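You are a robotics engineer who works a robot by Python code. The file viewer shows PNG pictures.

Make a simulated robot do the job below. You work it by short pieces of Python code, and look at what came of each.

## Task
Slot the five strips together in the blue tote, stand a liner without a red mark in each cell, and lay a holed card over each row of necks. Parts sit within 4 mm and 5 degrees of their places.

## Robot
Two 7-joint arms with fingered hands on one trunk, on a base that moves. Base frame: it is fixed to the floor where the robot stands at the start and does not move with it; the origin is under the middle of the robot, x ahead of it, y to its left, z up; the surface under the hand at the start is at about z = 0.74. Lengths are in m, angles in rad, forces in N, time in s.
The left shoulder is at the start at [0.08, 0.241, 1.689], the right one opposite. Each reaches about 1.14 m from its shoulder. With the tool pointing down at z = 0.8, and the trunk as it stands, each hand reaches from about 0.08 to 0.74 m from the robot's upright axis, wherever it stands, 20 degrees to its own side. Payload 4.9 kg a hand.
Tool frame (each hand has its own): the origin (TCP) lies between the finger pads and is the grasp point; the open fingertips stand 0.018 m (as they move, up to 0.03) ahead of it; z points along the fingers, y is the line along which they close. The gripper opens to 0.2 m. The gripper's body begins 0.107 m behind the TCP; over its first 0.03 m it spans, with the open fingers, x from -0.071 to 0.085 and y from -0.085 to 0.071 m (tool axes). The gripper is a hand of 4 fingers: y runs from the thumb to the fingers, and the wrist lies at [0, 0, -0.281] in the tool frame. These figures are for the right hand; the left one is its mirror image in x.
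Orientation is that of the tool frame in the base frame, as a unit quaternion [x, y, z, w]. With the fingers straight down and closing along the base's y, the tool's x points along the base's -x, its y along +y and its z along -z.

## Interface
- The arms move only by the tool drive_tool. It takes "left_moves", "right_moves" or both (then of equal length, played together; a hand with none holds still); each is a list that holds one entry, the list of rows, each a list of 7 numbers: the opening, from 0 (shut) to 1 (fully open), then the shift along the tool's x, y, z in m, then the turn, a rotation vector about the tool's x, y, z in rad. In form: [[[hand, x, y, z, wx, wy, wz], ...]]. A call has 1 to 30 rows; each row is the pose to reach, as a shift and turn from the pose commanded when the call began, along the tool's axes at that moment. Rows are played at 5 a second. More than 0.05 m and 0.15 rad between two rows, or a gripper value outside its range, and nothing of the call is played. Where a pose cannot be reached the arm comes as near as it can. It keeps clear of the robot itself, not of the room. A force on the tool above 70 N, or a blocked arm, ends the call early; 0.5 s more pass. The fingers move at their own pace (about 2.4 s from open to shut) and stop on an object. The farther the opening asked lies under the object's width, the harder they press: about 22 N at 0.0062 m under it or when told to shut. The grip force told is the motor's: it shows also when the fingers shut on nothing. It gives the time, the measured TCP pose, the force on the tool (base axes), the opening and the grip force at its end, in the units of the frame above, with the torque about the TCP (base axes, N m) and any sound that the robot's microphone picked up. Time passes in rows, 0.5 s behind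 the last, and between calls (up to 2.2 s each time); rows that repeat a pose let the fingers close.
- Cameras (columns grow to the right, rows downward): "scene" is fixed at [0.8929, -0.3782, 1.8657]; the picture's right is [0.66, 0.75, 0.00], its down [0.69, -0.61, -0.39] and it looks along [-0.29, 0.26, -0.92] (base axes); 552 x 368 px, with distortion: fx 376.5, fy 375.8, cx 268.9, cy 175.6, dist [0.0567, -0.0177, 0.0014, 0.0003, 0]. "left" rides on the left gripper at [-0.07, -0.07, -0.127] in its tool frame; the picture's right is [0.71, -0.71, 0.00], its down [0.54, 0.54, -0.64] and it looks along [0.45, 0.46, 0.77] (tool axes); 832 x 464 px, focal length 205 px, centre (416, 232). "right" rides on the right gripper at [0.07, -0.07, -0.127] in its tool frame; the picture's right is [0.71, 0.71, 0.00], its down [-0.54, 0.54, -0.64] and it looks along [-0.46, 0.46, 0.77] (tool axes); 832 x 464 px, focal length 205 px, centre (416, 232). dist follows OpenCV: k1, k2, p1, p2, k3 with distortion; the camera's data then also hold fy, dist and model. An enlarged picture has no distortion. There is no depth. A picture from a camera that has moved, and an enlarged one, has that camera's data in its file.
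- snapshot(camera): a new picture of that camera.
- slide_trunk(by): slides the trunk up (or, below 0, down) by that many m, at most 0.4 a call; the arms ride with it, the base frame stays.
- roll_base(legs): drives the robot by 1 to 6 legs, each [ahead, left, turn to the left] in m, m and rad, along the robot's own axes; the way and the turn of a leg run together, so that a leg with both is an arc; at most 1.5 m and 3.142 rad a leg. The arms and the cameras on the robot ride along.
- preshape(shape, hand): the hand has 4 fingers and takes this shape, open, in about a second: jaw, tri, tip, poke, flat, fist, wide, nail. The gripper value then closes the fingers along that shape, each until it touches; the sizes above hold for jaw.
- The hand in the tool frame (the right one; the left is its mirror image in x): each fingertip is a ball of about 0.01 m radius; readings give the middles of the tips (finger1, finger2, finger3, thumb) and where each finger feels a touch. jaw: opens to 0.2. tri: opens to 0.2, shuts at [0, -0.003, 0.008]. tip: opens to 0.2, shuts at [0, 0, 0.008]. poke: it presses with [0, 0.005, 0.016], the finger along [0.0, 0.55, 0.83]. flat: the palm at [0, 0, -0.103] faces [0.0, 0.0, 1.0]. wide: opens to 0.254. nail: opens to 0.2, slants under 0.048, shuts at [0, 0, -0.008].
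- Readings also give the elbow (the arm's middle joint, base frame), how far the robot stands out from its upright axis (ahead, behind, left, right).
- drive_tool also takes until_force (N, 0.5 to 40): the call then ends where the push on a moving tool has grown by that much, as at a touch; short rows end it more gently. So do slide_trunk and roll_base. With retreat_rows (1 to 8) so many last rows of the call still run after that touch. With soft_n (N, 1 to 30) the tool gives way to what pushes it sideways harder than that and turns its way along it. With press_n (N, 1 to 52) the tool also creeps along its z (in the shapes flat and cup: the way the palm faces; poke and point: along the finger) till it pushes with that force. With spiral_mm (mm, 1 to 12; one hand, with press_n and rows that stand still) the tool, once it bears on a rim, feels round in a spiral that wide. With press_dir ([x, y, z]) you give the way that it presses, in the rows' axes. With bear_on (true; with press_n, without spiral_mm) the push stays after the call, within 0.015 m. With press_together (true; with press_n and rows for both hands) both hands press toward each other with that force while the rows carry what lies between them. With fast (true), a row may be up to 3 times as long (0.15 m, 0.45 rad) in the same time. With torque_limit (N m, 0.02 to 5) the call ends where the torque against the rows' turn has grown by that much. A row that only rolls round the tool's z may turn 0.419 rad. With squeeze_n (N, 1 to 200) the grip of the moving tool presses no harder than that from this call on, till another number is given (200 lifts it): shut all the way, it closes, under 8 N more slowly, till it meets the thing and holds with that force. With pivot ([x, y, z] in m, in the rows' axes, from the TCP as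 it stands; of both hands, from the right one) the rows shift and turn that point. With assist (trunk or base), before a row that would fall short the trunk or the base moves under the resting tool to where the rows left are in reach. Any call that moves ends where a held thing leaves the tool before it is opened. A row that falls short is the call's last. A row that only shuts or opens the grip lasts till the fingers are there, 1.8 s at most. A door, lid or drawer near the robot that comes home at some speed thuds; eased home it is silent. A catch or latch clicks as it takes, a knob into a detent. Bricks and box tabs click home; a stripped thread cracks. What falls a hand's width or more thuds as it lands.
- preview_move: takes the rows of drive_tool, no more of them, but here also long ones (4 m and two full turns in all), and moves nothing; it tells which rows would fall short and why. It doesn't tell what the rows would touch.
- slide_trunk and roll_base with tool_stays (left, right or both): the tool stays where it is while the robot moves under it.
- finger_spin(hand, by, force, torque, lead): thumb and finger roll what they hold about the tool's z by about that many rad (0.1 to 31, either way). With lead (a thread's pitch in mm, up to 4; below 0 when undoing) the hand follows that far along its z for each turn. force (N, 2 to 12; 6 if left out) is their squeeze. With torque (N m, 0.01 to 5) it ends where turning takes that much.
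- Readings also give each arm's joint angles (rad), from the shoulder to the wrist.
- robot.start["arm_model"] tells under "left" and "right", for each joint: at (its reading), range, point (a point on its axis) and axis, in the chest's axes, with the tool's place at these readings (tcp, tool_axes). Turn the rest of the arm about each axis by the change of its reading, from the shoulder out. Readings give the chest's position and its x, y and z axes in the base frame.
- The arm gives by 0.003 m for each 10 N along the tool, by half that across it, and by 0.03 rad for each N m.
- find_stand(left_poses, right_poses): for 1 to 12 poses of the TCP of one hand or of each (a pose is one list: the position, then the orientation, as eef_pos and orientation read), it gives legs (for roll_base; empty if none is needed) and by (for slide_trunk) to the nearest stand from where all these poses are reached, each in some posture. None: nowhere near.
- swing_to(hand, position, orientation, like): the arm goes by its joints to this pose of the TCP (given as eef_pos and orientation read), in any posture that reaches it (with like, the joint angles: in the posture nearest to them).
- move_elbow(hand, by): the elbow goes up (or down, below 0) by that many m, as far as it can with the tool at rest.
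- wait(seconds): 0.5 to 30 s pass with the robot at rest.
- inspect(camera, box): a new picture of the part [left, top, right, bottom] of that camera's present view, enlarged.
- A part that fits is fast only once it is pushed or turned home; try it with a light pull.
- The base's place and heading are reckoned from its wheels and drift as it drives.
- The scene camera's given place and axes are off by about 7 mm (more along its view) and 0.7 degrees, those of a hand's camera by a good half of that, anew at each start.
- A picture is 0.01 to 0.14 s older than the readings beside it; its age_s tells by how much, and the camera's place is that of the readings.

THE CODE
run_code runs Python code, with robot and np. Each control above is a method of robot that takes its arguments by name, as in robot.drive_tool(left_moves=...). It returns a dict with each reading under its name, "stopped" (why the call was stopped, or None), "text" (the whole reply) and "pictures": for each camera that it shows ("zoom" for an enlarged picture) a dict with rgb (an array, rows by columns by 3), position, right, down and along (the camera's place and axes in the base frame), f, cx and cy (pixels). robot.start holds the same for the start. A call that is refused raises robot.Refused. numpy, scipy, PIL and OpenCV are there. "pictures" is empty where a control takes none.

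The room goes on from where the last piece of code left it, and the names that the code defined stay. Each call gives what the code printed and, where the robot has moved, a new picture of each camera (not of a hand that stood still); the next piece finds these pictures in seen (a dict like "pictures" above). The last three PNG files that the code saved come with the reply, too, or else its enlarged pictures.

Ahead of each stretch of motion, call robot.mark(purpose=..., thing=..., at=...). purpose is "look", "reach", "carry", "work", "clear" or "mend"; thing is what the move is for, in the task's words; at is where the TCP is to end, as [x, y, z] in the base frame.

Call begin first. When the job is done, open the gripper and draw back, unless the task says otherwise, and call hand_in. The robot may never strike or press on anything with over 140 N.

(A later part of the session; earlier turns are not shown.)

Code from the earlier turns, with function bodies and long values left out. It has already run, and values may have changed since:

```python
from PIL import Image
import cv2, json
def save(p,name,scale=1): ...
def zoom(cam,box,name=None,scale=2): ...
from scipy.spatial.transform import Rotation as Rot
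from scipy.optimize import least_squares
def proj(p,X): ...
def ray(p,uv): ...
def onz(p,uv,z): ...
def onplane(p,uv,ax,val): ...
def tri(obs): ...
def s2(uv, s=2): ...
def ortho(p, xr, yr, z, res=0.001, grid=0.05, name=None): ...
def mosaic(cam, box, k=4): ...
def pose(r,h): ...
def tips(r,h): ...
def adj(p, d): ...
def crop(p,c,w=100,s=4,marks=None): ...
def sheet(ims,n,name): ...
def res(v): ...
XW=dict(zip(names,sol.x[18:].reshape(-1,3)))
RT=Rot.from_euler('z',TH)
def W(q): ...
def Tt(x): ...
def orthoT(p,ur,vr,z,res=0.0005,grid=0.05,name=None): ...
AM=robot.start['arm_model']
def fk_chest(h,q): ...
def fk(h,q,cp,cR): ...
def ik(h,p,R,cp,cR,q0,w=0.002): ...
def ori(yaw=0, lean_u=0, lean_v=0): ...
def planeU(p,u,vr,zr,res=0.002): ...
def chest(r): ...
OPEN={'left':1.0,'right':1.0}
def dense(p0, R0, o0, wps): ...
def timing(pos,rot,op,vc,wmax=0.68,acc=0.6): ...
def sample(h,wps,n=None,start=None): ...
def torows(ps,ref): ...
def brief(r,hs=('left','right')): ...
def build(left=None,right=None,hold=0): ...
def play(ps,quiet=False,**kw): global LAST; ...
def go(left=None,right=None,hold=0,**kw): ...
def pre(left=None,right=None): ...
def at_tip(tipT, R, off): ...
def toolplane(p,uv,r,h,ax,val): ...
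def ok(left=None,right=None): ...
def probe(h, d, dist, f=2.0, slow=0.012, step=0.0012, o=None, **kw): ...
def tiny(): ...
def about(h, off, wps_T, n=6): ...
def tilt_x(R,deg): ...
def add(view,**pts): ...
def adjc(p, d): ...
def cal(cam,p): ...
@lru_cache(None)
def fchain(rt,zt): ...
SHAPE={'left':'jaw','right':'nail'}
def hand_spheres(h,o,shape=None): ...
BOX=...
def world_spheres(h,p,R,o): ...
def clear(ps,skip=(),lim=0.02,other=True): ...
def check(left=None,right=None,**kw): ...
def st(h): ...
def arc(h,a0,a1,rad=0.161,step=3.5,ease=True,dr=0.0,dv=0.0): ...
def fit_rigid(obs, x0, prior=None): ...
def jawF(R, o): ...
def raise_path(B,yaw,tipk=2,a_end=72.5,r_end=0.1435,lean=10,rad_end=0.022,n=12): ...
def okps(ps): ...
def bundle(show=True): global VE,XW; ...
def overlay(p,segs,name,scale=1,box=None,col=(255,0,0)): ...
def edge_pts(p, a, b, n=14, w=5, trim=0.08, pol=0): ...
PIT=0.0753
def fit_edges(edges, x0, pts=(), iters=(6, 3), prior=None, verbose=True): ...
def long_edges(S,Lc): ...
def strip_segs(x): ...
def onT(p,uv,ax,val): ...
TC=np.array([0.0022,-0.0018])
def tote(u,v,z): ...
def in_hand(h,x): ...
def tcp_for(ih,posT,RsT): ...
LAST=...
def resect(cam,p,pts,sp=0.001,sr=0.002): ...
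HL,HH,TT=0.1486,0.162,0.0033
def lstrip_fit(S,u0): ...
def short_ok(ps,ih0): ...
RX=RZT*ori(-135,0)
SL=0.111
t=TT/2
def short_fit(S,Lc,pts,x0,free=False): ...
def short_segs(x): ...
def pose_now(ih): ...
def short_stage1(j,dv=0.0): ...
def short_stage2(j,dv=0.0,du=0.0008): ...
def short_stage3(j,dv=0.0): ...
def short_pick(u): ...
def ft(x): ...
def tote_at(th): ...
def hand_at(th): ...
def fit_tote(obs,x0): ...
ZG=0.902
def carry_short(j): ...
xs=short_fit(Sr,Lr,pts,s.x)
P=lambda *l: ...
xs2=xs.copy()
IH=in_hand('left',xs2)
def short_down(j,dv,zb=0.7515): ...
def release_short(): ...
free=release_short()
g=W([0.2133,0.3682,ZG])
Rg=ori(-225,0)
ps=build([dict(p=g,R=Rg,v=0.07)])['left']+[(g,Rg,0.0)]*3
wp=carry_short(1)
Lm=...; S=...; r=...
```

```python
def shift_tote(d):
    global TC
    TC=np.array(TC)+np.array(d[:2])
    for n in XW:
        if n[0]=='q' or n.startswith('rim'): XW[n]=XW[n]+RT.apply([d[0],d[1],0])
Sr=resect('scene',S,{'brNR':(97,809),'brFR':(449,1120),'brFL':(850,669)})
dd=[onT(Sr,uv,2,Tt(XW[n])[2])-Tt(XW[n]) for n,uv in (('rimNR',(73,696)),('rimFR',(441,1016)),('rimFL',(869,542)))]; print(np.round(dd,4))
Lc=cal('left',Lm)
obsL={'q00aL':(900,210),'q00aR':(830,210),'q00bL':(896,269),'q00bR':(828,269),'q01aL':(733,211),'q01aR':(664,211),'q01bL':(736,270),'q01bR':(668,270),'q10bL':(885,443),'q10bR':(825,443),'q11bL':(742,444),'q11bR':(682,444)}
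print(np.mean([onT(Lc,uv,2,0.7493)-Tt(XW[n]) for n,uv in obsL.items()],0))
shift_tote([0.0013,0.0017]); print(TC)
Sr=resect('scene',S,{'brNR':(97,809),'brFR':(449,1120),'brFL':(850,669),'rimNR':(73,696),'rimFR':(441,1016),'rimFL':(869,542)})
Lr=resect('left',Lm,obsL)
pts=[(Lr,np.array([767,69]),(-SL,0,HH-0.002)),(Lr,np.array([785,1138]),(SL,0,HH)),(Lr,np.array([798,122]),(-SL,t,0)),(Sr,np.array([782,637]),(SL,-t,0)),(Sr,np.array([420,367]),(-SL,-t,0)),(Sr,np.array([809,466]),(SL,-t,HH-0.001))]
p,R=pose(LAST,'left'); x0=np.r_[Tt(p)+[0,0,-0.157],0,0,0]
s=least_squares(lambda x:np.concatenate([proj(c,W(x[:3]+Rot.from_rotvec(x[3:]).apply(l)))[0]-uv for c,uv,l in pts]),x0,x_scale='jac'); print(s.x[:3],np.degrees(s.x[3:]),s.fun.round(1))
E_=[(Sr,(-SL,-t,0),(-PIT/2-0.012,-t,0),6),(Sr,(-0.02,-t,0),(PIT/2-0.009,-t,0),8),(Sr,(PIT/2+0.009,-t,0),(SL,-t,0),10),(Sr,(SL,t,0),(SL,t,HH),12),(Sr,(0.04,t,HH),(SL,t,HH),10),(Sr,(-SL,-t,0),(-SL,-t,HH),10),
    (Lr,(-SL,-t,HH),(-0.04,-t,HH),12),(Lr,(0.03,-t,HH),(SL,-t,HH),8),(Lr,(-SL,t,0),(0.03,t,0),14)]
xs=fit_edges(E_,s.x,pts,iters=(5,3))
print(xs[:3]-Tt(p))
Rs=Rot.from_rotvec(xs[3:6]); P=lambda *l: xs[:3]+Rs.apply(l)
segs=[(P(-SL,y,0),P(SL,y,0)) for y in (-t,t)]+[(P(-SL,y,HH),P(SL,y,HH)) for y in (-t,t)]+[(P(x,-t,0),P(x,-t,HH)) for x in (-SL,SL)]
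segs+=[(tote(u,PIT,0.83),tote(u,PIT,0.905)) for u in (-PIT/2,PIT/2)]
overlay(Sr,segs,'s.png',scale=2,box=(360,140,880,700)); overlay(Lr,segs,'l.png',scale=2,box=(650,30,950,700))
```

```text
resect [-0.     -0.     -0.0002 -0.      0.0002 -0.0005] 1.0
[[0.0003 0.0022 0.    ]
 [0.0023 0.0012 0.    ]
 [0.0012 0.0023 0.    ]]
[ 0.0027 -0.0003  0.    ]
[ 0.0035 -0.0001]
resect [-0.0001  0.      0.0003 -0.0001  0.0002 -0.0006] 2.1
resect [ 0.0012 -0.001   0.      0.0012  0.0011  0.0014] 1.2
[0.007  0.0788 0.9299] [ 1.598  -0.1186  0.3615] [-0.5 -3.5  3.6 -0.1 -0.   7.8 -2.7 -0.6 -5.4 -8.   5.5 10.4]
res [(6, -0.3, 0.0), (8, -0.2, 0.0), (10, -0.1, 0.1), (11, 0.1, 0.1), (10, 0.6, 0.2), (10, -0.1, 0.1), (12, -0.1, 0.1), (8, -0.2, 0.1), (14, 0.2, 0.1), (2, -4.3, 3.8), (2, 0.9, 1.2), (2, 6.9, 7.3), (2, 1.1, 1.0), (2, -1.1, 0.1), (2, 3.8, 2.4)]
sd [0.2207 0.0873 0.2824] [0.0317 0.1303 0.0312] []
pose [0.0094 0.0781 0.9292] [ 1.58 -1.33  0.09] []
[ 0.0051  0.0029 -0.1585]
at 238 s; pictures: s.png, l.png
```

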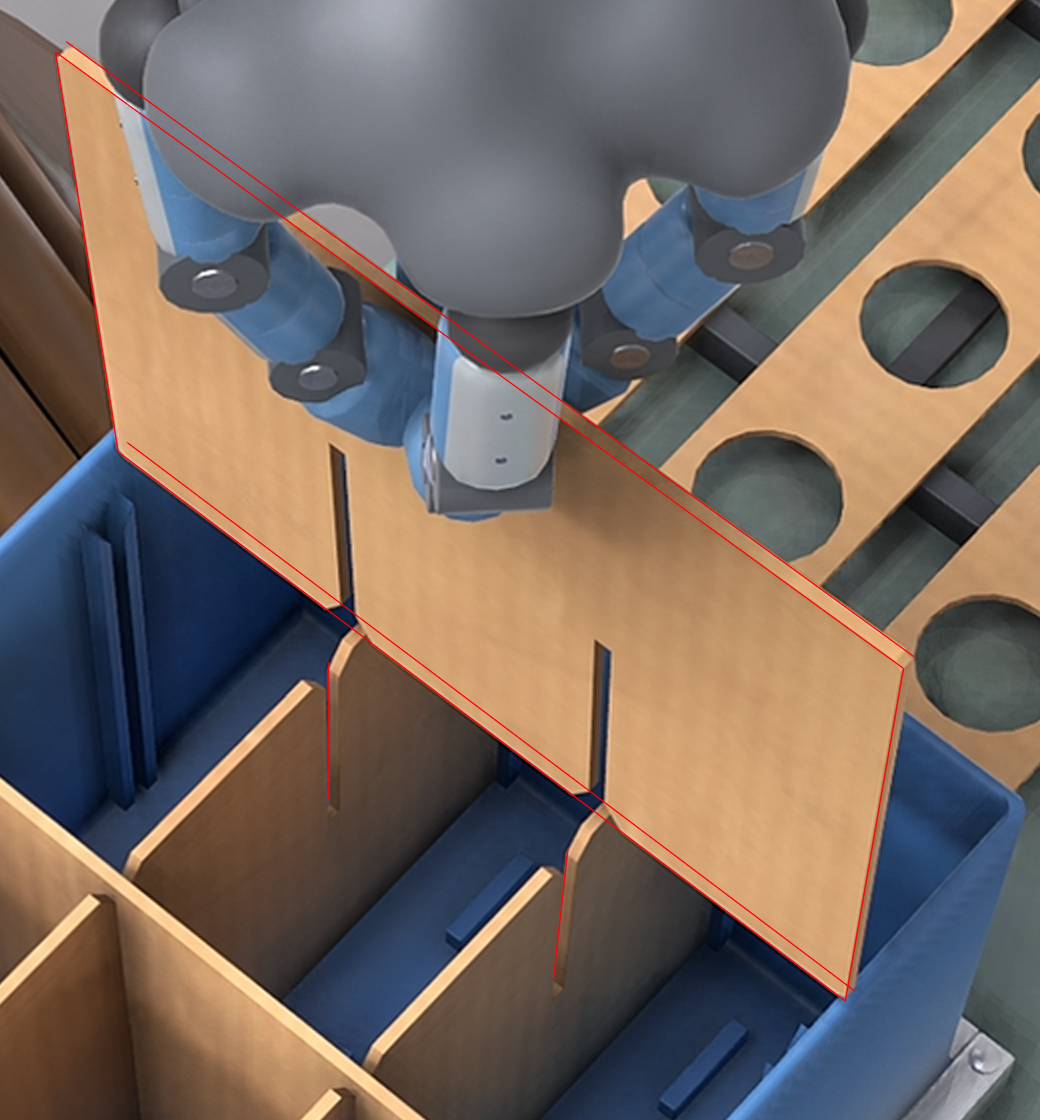

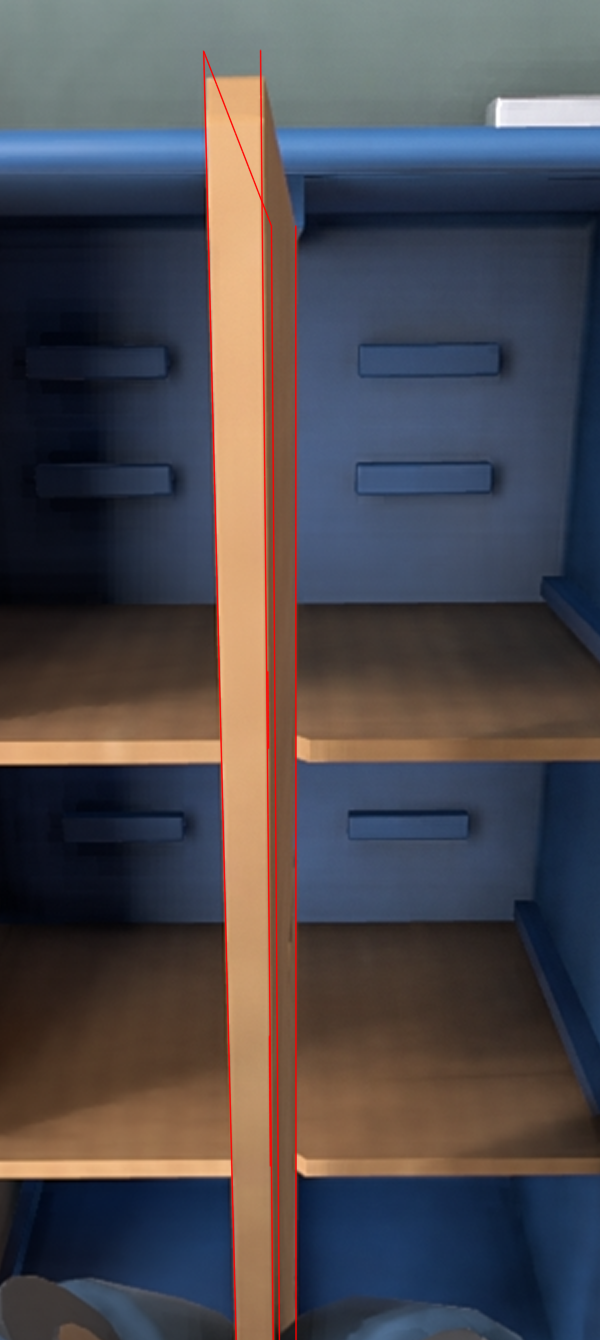

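```python
IH=in_hand('left',xs)
short_stage1(1,0.0003); r=LAST
if not r['stopped']: r=short_stage2(1,0.0003)
if not r['stopped']: r=short_down(1,0.0003,0.7505)
S=mosaic('scene',[180,90,340,260],6); save(S,'s.png')
```

```text
> left joints allow a turn about the tool's z of: [3.84, -2.094]
  > stops so far: 1, the hardest at 75 N
L t=239.8 T=[0.0039 0.0763 1.0724] yaw=-135.38 lean(u,v)=(2.78,1.43) F=[-0.7 -0.7 -0.4] w=0.0046 g=16.2 elb=[0.02 0.49 1.43] q6=-1.37 q7=0.89
want [0.002  0.0755 0.915 ] is [0.0021 0.0758 0.9138] [0.3719 1.1685 0.0709] corners z 0.9115692867364468 0.9160954689514277
STOPPED: stopped in row 30 (left hand): the force on the tool changed by as much as was asked; the commanded pose now lies on the row's line, as far along as the tool got
  > left joints allow a turn about the tool's z of: [3.84, -2.618]
  > stops so far: 1, the hardest at 75 N
  > stopped in row 30 (left hand): the force on the tool changed by as much as was asked; the commanded pose now lies on the row's line, as far along as the tool got
L t=246.7 T=[0.002  0.0759 0.9527] yaw=-135.60 lean(u,v)=(1.66,1.89) F=[-1.1 -2.8 -0.4] w=0.0054 g=16.2 elb=[0.01 0.48 1.36] q6=-1.25 q7=0.88
[0.0033 0.0742 0.7941] [-0.02, 0.01, 0.05]
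at 247 s; pictures: scene, left, s.png
```

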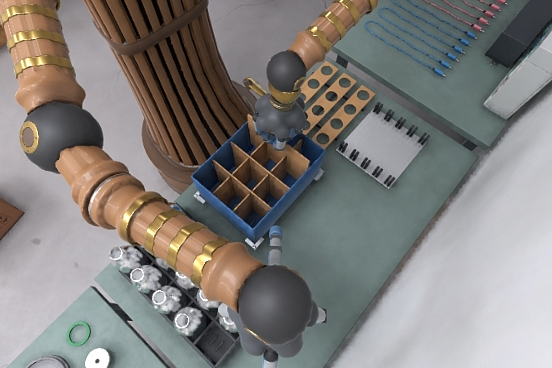

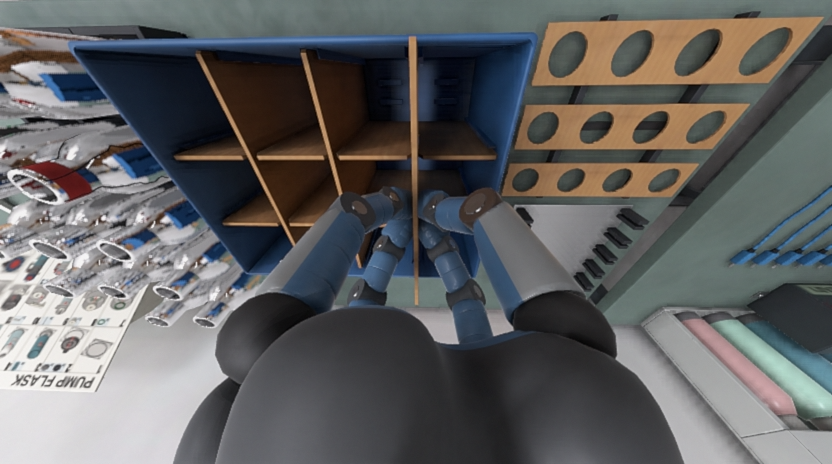

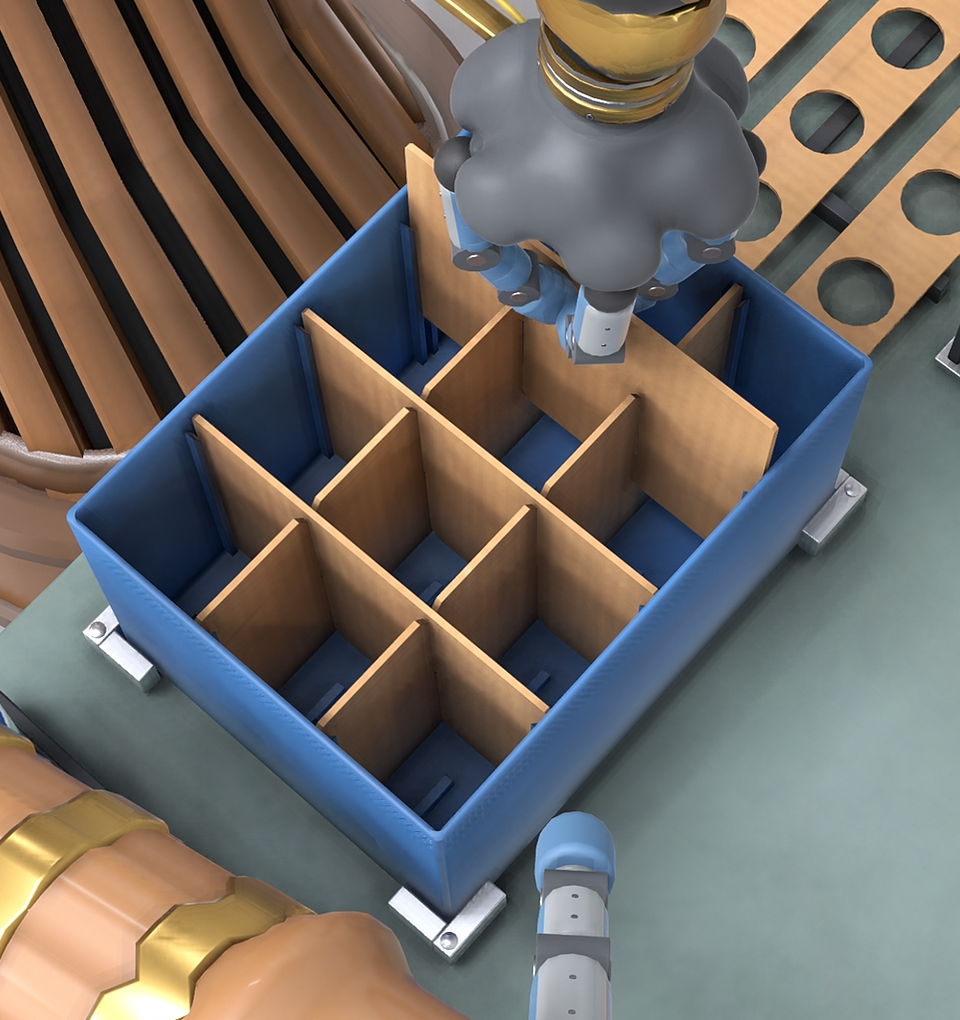

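```python
r=probe('left',RT.apply([-0.0003,-0.0012,-0.0445]),0.0445,f=5,slow=0.004,step=0.002); print(pose_now(IH)[0])
S=mosaic('scene',[180,90,340,260],6); save(S,'s.png')
```

```text
> left joints allow a turn about the tool's z of: [3.84, -2.793]
  > stops so far: 1, the hardest at 75 N
L t=249.6 T=[0.0023 0.0755 0.9097] yaw=-135.60 lean(u,v)=(1.66,1.89) F=[-0.3 -2.6  0.7] w=0.0054 g=16.5 elb=[-0.    0.47  1.34] q6=-1.22 q7=0.85
[0.0036 0.0737 0.7511]
at 250 s; pictures: scene, left, s.png
```

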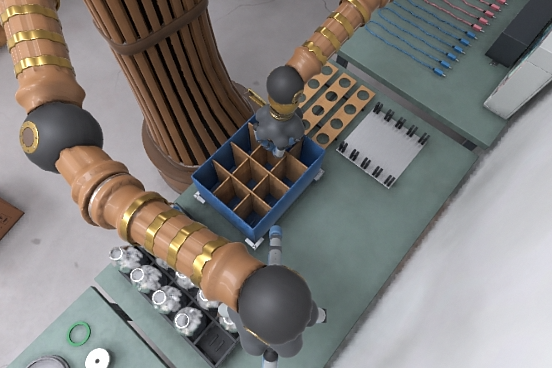

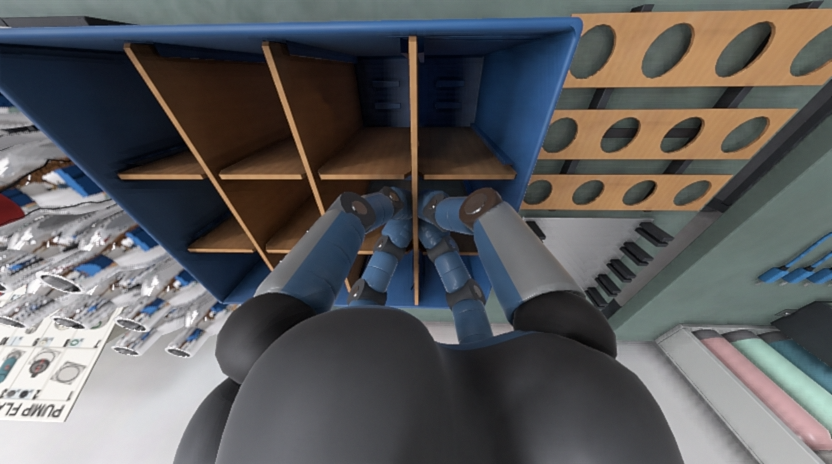

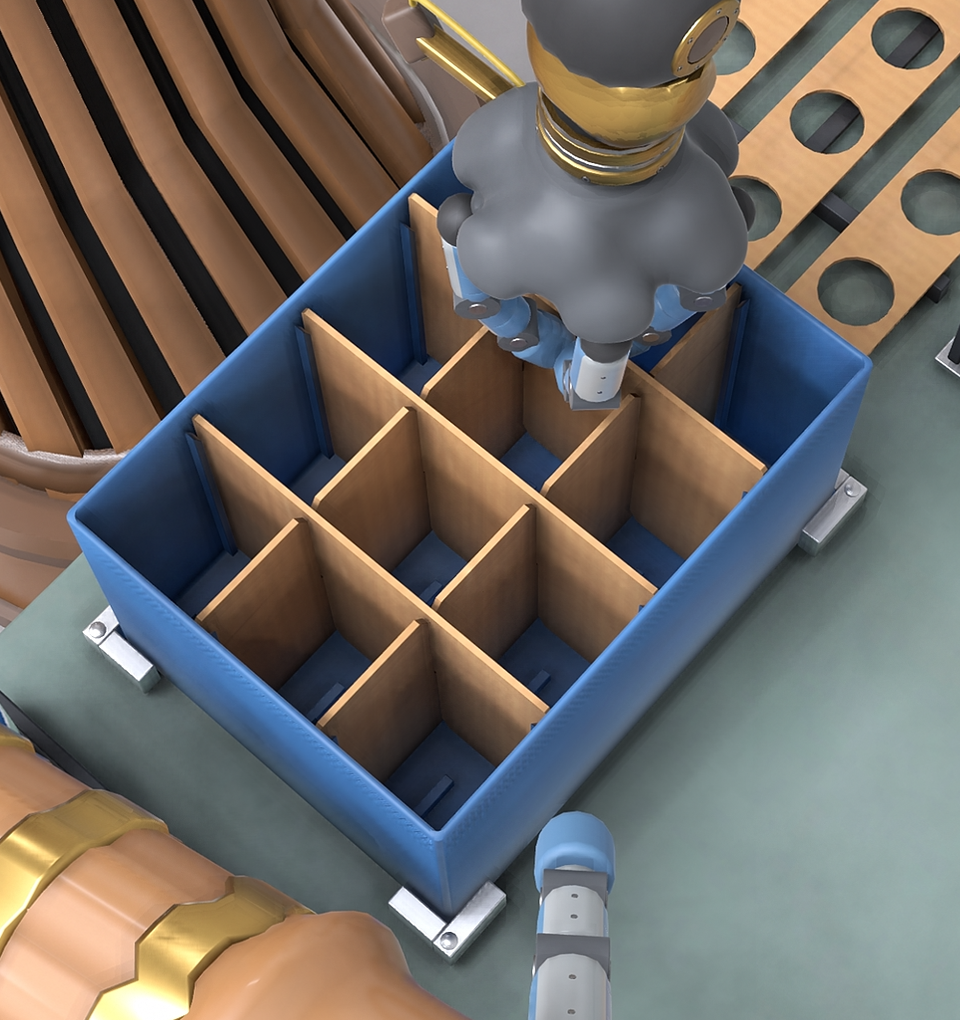

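```python
robot.mark(purpose='clear',thing='third short strip',at=W([0.0,0.42,0.98]).tolist())
free=release_short(); print(free)
BOX['sh1']=(-0.11,0.114,0.0735,0.077,0.7,0.905)
RN=ori(-45)
cp=np.array(LAST['chest position']); cR=np.array(LAST['chest axes']).T
for name,q in [('n00',(-0.0935,-0.264)),('n02',(-0.0935,-0.42)),('n40',(0.218,-0.264)),('n32',(0.14,-0.42)),('c--',(-0.072,-0.113)),('c-+',(-0.072,0.113)),('c++',(0.079,0.113))]:
    for z in (0.928,1.13):
        ps=[(W([q[0],q[1],z]),RN,0.22)]
        r_=robot.preview_move(right_moves=[torows(ps,pose(LAST,'right'))])
        qq,e1_,e2_=ik('right',ps[0][0],RN,cp,cR,np.array(LAST['right_joint angles']))
        print(name,z,r_['text'].split('\n')[0][:150],np.round(qq,2))
print(AM['right']['range'])
```

```text
> left joints allow a turn about the tool's z of: [3.84, -2.793]
  > stops so far: 1, the hardest at 75 N
L t=251.0 T=[0.0021 0.076  0.9095] yaw=-135.71 lean(u,v)=(1.67,1.89) F=[ 0.3  0.5 -0.4] w=0.0296 g=0.1 elb=[-0.    0.47  1.34] q6=-1.22 q7=0.85
mean [ 0.0668 -1.0668  0.13  ] touch None 
tips [[-0.0266, 0.0005, 0.0079], [-0.0002, 0.0245, 0.0082], [0.0237, 0.0001, 0.0084], [0.0001, -0.0246, 0.0074]] 
 [[-0.0168, 0.0569, 0.9028], [0.0189, 0.0581, 0.9014], [0.0189, 0.0922, 0.9001], [-0.0152, 0.0935, 0.902]]
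True
n00 0.928 every row is in reach [ 1.53  0.93 -1.86  2.08  0.89 -1.66 -0.3 ]
n00 1.13 every row is in reach [ 1.39  1.04 -1.43  2.28  1.22 -2.01 -0.15]
n02 0.928 every row is in reach [ 1.63  0.89 -1.65  1.85  0.9  -1.68 -0.71]
n02 1.13 every row is in reach [ 1.52  1.03 -1.31  2.03  1.16 -2.01 -0.57]
n40 0.928 every row is in reach [ 0.66  0.93 -1.14  1.12  0.82 -1.61 -0.61]
n40 1.13 every row is in reach [ 0.67  1.11 -1.03  1.33  0.96 -1.92 -0.5 ]
n32 0.928 every row is in reach [ 0.94  0.92 -1.17  1.19  0.82 -1.63 -0.82]
n32 1.13 every row is in reach [ 0.94  1.1  -1.04  1.39  0.96 -1.93 -0.72]
c-- 0.928 every row is in reach [ 1.26  0.83 -1.86  2.13  0.8  -1.76 -0.  ]
c-- 1.13 every row is in reach [ 1.06  1.04 -1.45  2.33  1.23 -2.01  0.24]
c-+ 0.928 right hand would fall short: row 1 (row 1: the arm would meet the other arm; short by 0.192 m and 0.052 rad; another posture of the arm reaches the la [ 0.7   0.54 -1.61  2.04  0.59 -1.95  0.24]
c-+ 1.13 right hand would fall short: row 1 (row 1: the arm would meet the other arm; short by 0.262 m and 0.052 rad; the last pose is in reach with the trunk  [ 0.48  1.04 -1.41  2.23  1.21 -2.01  0.7 ]
c++ 0.928 right hand would fall short: row 1 (row 1: the arm would meet the other arm; short by 0.099 m and 0.035 rad; the last pose is in reach with the trunk  [ 0.37  0.69 -1.26  1.64  0.68 -1.82  0.08]
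c++ 1.13 right hand would fall short: row 1 (row 1: the arm would meet the other arm; short by 0.172 m and 0.035 rad; the last pose is in reach with the trunk  [ 0.35  1.03 -1.21  1.82  1.08 -2.01  0.34]
[[-1.8675, 1.8675], [-1.15192, 2.16421], [-2.56563, 2.56563], [0.03491, 2.56563], [-2.86234, 2.86234], [-2.00713, 2.00713], [-3.00197, 3.00197]]
at 251 s; pictures: scene, left
```

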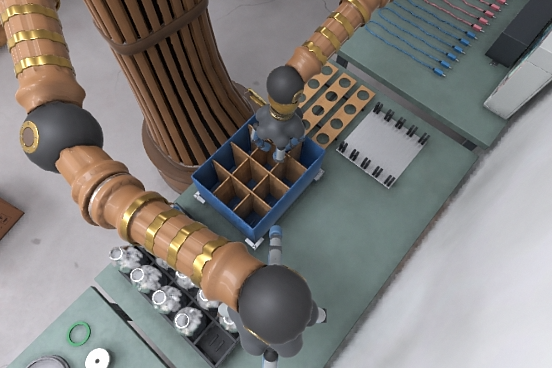

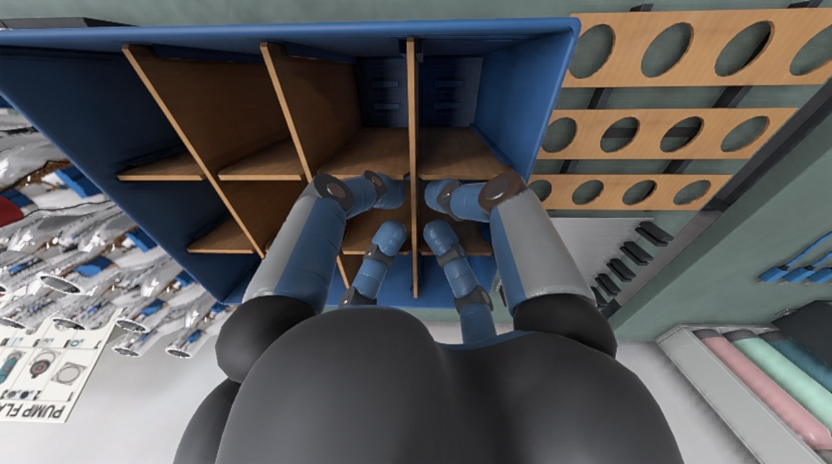

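```python
r=robot.slide_trunk(by=0.10); LAST=r; brief(r)
robot.mark(purpose='reach',thing='liner',at=W([0.218,-0.264,0.928]).tolist())
r=robot.preshape(shape='jaw',hand='right'); LAST=r; OPEN['right']=1.0; SHAPE['right']='jaw'; brief(r,['right'])
S=mosaic('scene',[180,90,340,260],6); save(S,'s.png')
Rm=mosaic('right',[260,0,560,160],5); save(Rm,'r.png')
```

```text
> stops so far: 1, the hardest at 75 N
L t=252.8 T=[0.0026 0.075  1.0098] yaw=-135.71 lean(u,v)=(1.70,1.78) F=[ 0.3 -0.6  0.2] w=0.0300 g=0.0 elb=[-0.    0.47  1.44] q6=-1.21 q7=0.86
R t=252.8 T=[ 0.292  -0.2825  1.2463] yaw=-52.12 lean(u,v)=(0.51,-0.03) F=[-0.1 -0.2  0.8] w=0.0451 g=0.0 elb=[-0.12 -0.3   1.45] q6=-1.83 q7=-0.52
  > stops so far: 1, the hardest at 75 N
R t=253.7 T=[ 0.2916 -0.2821  1.2474] yaw=-51.97 lean(u,v)=(0.36,-0.07) F=[ 0.4 -0.1 -0.1] w=0.1907 g=0.0 elb=[-0.12 -0.31  1.45] q6=-1.83 q7=-0.52
at 254 s; pictures: scene, right, left, s.png, r.png
```

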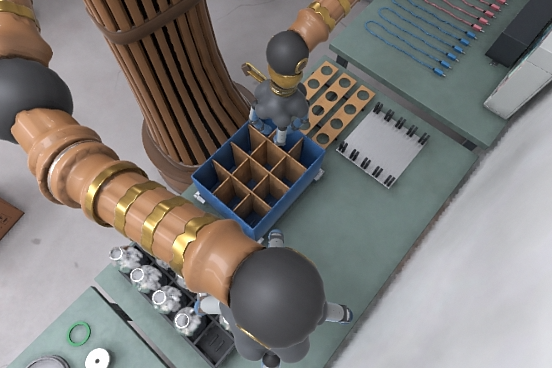

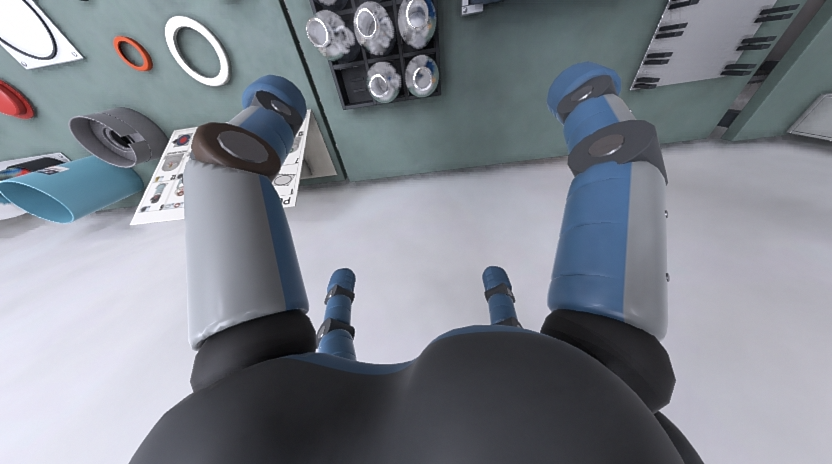

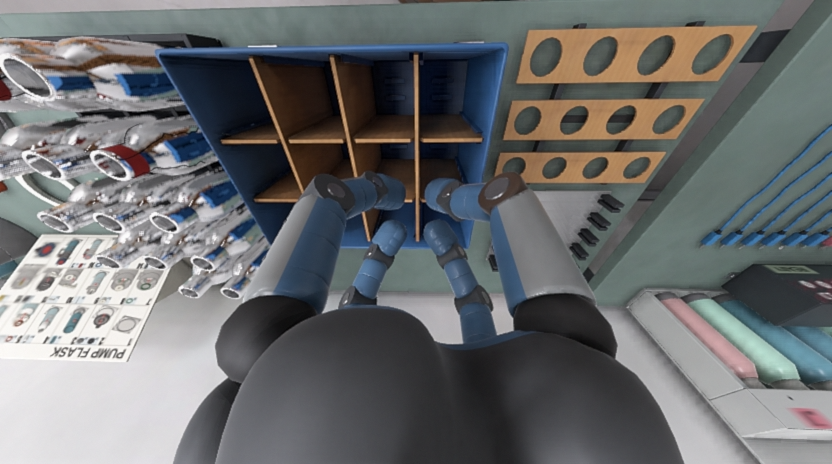

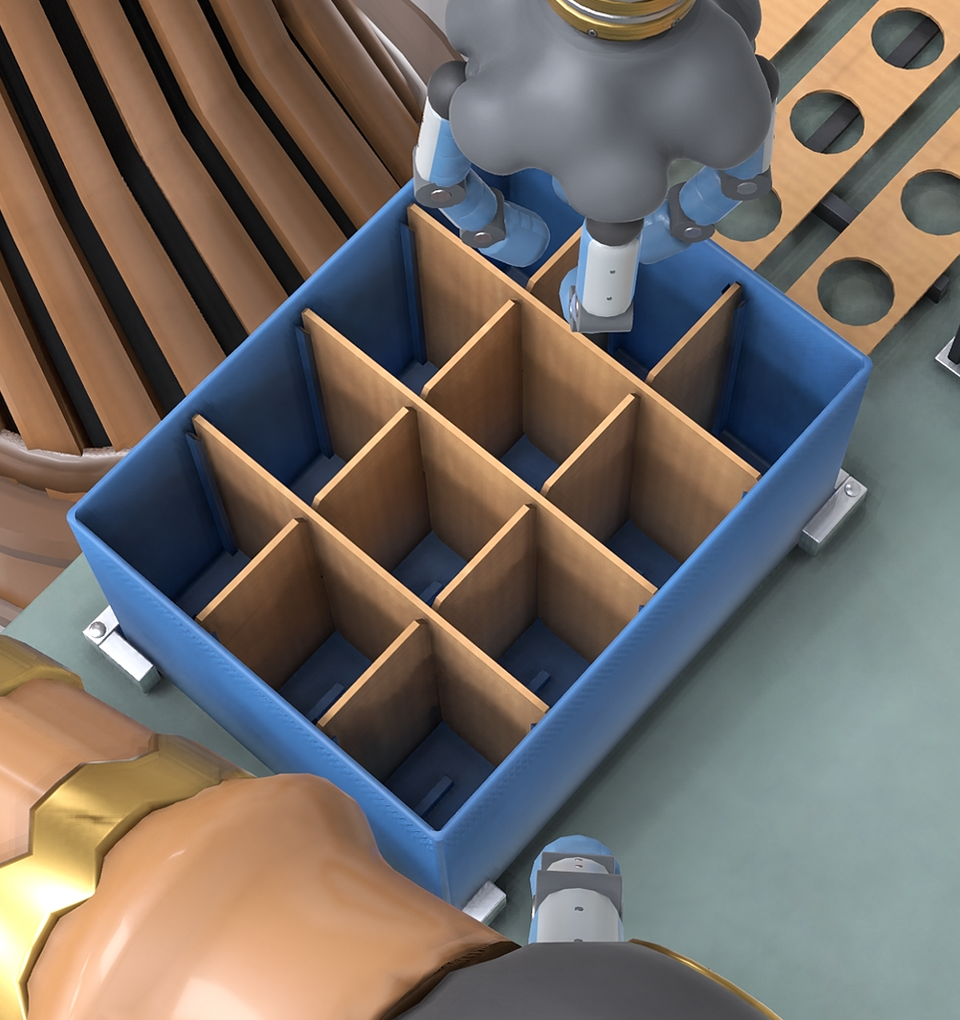

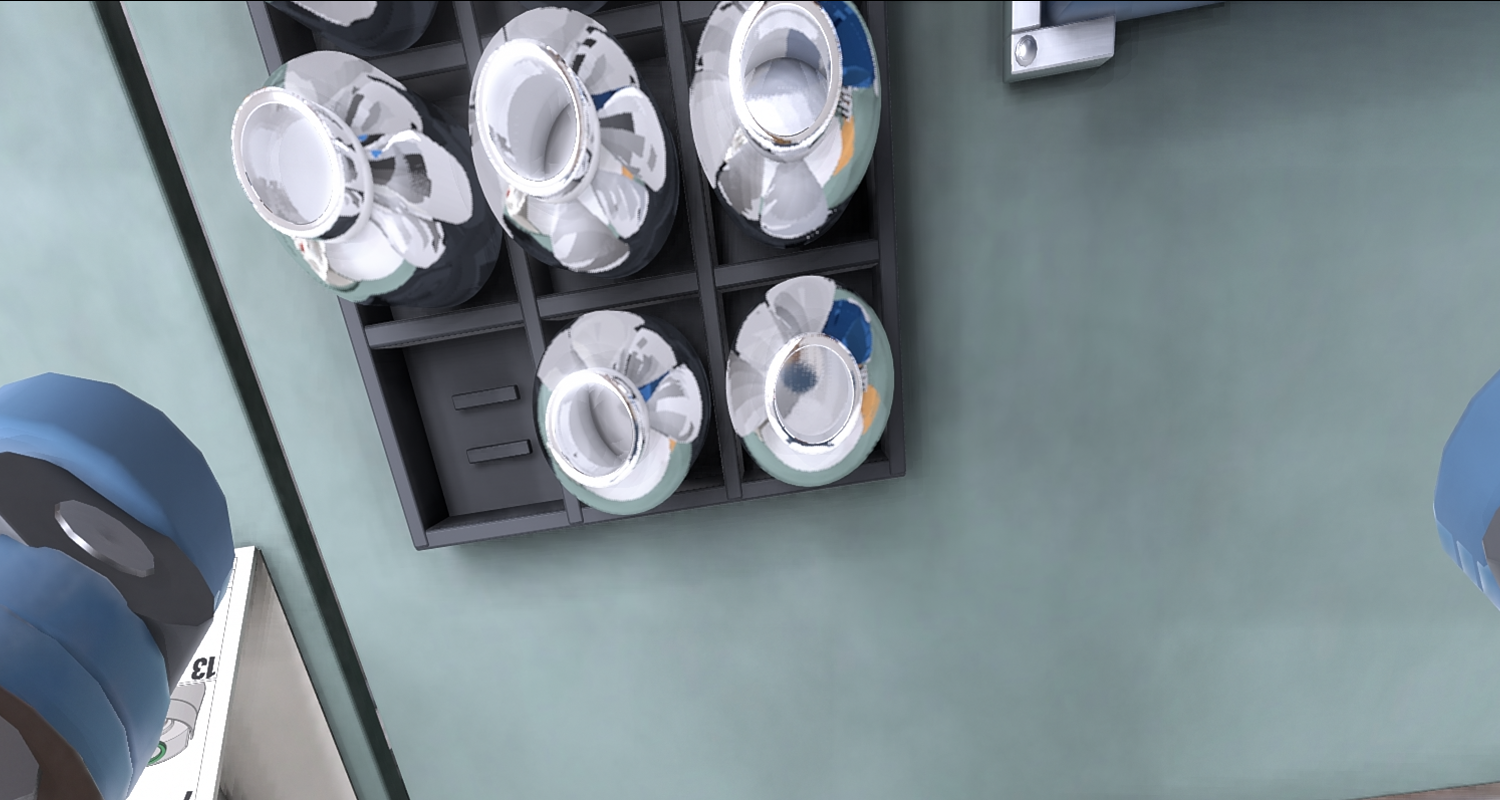

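```python
CMD={}
def play(ps,quiet=False,**kw):
    # rows count from the commanded pose, so its orientation is tracked rather than taken from a noisy reading
    global LAST
    n=len(next(iter(ps.values()))); ref={}
    for h in ps:
        pm,Rm=pose(LAST,h)
        ref[h]=(pm,CMD[h] if h in CMD and (CMD[h]*Rm.inv()).magnitude()<0.02 else Rm)
    ref0=dict(ref)
    k=int(np.ceil(n/30)); cut=np.linspace(0,n,k+1).astype(int)
    for a,b in zip(cut[:-1],cut[1:]):
        r=robot.drive_tool(**{h+'_moves':[torows(ps[h][a:b],ref[h])] for h in ps},**kw); LAST=r
        for h in ps: ref[h]=ps[h][b-1][:2]; OPEN[h]=ps[h][b-1][2]
        if r['stopped']: break
    for h in ps:
        pm,Rm=pose(r,h); pt,Rt_=ref[h]
        if r['stopped']:
            j=int(np.argmin([np.linalg.norm(x[0]-pm) for x in ps[h]])); Rt_=ps[h][j][1]
        dl=0.2*(Rm*Rt_.inv()).as_rotvec(); d=pt-ref0[h][0]; L_=np.linalg.norm(d)
        if not r['stopped'] and L_>0.1: dl=dl+0.7*np.cross(d,pm-pt)/(L_**2+0.2**2)
        CMD[h]=Rot.from_rotvec(dl)*Rt_
        if not quiet and not r['stopped']: print('   err mm',np.round(RT.inv().apply(pm-pt)*1000,1))
    if not quiet or r['stopped']: brief(r,list(ps))
    return r
NK={n:Tt(XW[n]) for n in XW if n[0]=='n'}
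print({n:np.round(v,4).tolist() for n,v in NK.items()})
OL=0.29
g=W(np.r_[NK['n40'][:2],0.975])
wl=[dict(p=W([-0.028,0.42,1.03]),R=RX)]
wr=[dict(p=g+[0,0,0.05],R=RN,o=OL,b=0.03),dict(p=g,v=0.12)]
check(wl,wr)
if ok(wl,wr): r=go(wl,wr)
Rm=mosaic('right',[300,60,540,330],5); save(Rm,'r.png')
```

```text
{'n00': [-0.0932, -0.2635, 0.9308], 'n10': [-0.0154, -0.2637, 0.9303], 'n20': [0.0621, -0.2641, 0.9307], 'n01': [-0.0937, -0.342, 0.9304], 'n11': [-0.016, -0.3417, 0.9304], 'n21': [0.0618, -0.342, 0.9307], 'n30': [0.1406, -0.2636, 0.9306], 'n40': [0.2179, -0.2644, 0.9306], 'n31': [0.1402, -0.3427, 0.9305], 'n41': [0.2174, -0.3423, 0.9305], 'n02': [-0.0942, -0.419, 0.9306], 'n12': [-0.0156, -0.4198, 0.9306], 'n22': [0.0621, -0.4199, 0.9306], 'n32': [0.1406, -0.4194, 0.9306]}
12 rows; near: {}
reach True
   err mm [ 0.  -0.6 -1.4]
   err mm [-1.  -0.8  1.6]
  > left joints allow a turn about the tool's z of: [3.84, -3.142]
  > right joints allow a turn about the tool's z of: [4.014, -2.443]
  > stops so far: 1, the hardest at 75 N
L t=257.5 T=[-0.028   0.4194  1.0286] yaw=-135.25 lean(u,v)=(0.36,0.36) F=[-0.5 -0.   0.1] w=0.0300 g=0.1 elb=[-0.14  0.75  1.54] q6=-1.03 q7=0.57
R t=257.5 T=[ 0.2169 -0.2652  0.9766] yaw=-45.37 lean(u,v)=(0.25,0.26) F=[ 0.3 -0.3  1.4] w=0.0580 g=0.1 elb=[-0.2 -0.3  1.3] q6=-1.53 q7=-0.63
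at 257 s; pictures: scene, right, left, r.png
```

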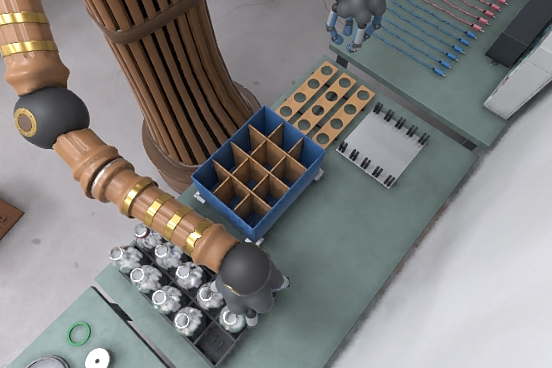

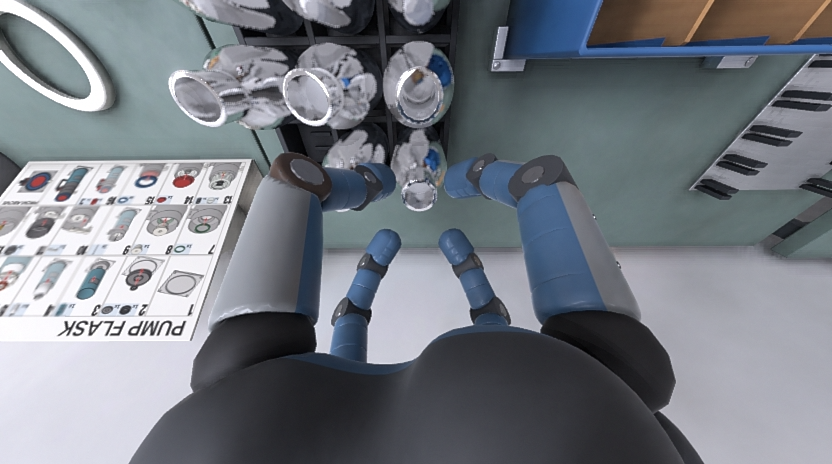

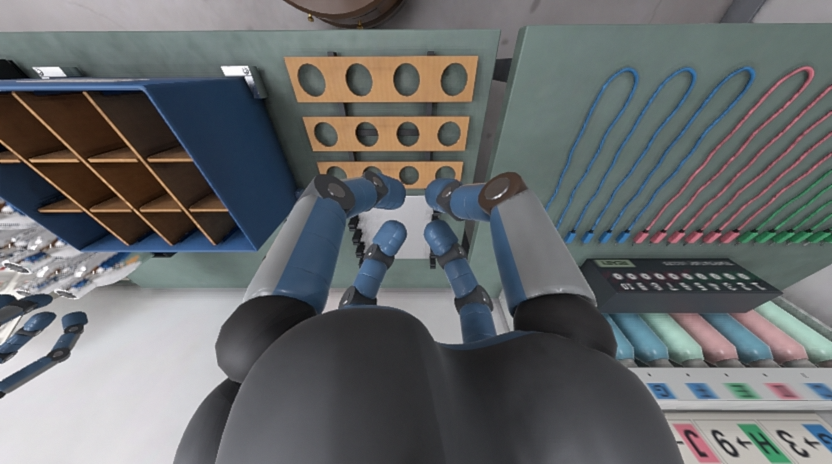

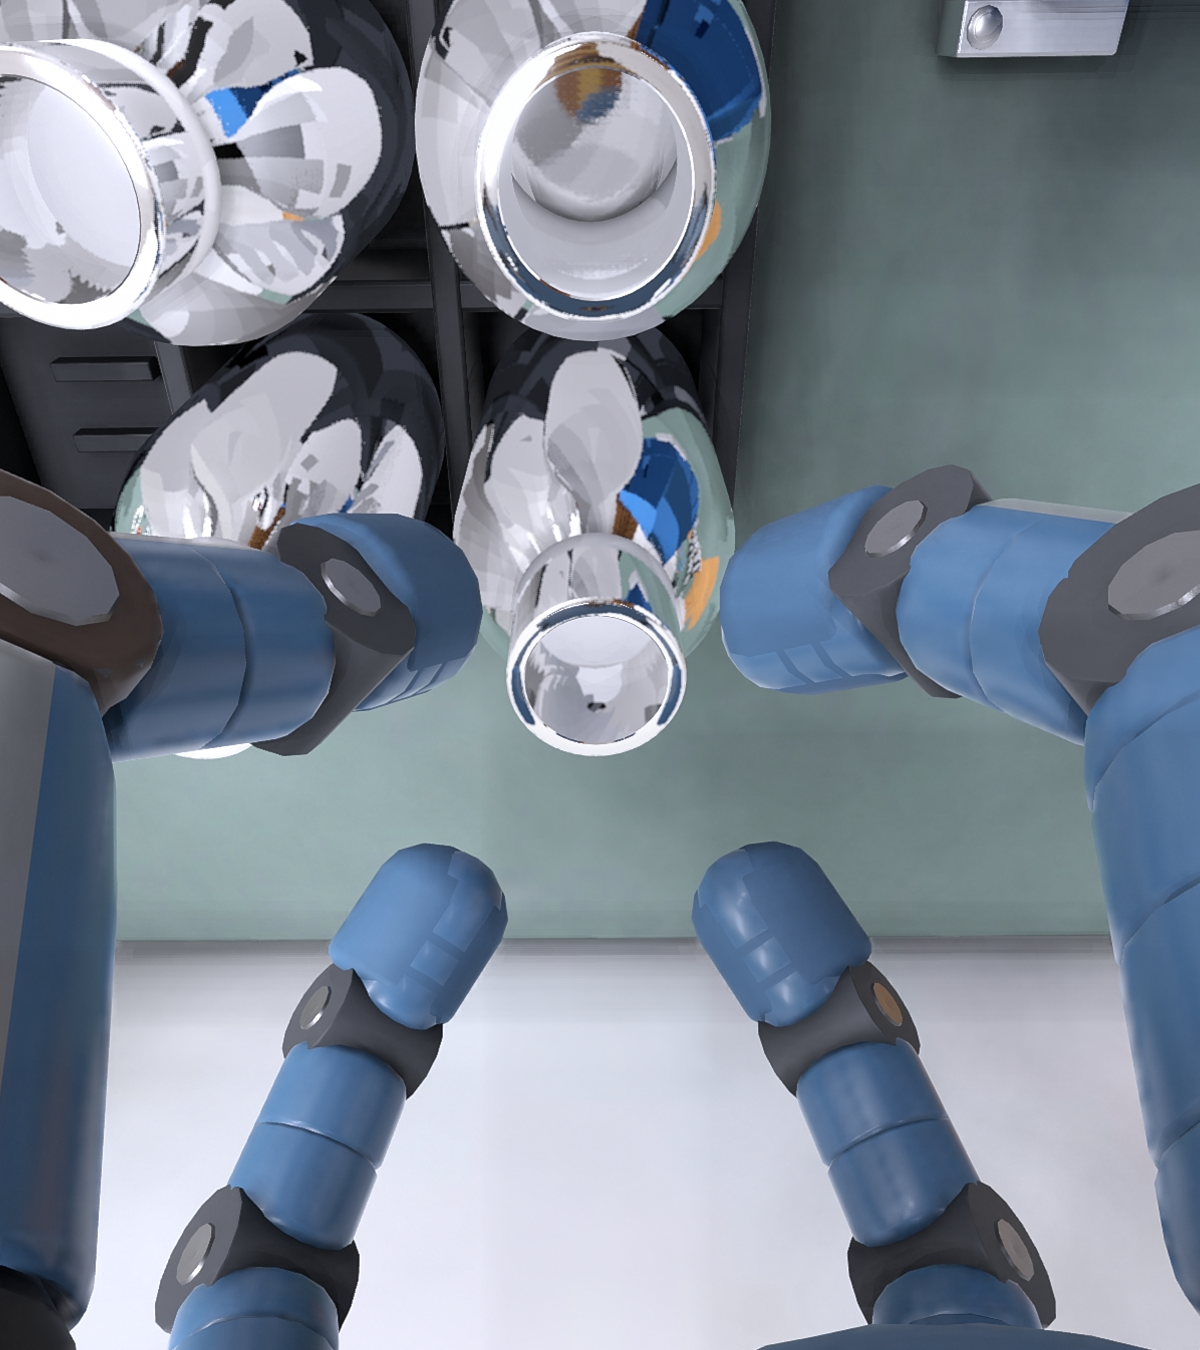

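```python
Rc=cal('right',Rm)
for nm,P_ in (('n40',[(506,676),(687,676),(596,597),(596,756)]),('n30',[(476,180),(717,180),(596,31),(596,320)])):
    Q=np.array([onT(Rc,uv,2,0.9306) for uv in P_]); print(nm,np.round(Q,4).tolist(),'c',(Q[2,0]+Q[3,0])/2,(Q[0,1]+Q[1,1])/2,'dia',Q[1,1]-Q[0,1],Q[3,0]-Q[2,0])
print('ring',onT(Rc,(596,533),0,0.2179-0.019))
print('bracket',onT(Rc,(986,24),2,0.7613),Tt(XW['brFR']))
def circ(c,r,n=48,R=None):
    a_=np.linspace(0,2*np.pi,n+1); q=np.c_[r*np.cos(a_),r*np.sin(a_),0*a_]
    return np.array(c)+(q if R is None else R.apply(q))
def draw(p,curves,name,scale=1,box=None,col=(255,0,0)):
    im=np.ascontiguousarray(p['rgb']).copy()
    if scale!=1: im=cv2.resize(im,None,fx=scale,fy=scale,interpolation=cv2.INTER_CUBIC)
    for c in curves:
        uv=((proj(p,W(c))+0.5)*scale-0.5); cv2.polylines(im,[np.round(uv*16).astype(np.int32)],False,col,1,cv2.LINE_AA,4)
    if box is not None: im=im[int(box[1]*scale):int(box[3]*scale),int(box[0]*scale):int(box[2]*scale)]
    if name: Image.fromarray(im).save(name)
    return im
cs=[]
for n in ('n40','n30','n31','n41','n32','n22','n21'):
    c=NK[n]
    cs+=[circ(c,0.018),circ(np.r_[c[:2],0.905],0.019),circ(np.r_[c[:2],0.87],0.034),circ(np.r_[c[:2],0.785],0.034)]
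draw(Rc,cs,'r.png',box=(0,0,900,800),scale=1.3)
S=mosaic('scene',[100,215,270,368],6); Sc=cal('scene',S); draw(Sc,cs,'s.png',scale=1.3)
R2=mosaic('right',[150,0,330,150],6); draw(cal('right',R2),cs,'r2.png')
```

```text
n40 [[0.2196, -0.2805, 0.9306], [0.22, -0.2464, 0.9306], [0.2039, -0.2635, 0.9306], [0.2378, -0.2636, 0.9306]] c 0.2208517680914514 -0.26343149570747243 dia 0.03410223962387948 0.0339494873952787
n30 [[0.1413, -0.28, 0.9306], [0.1418, -0.2463, 0.9306], [0.1254, -0.2631, 0.9306], [0.1592, -0.2633, 0.9306]] c 0.14228957370684192 -0.26311608878186477 dia 0.033679473460423964 0.03385211984940509
ring [ 0.1989 -0.2633  0.9137]
bracket [ 0.1269 -0.1612  0.7613] [ 0.1245 -0.162   0.7613]
at 257 s; pictures: r.png, s.png, r2.png
```

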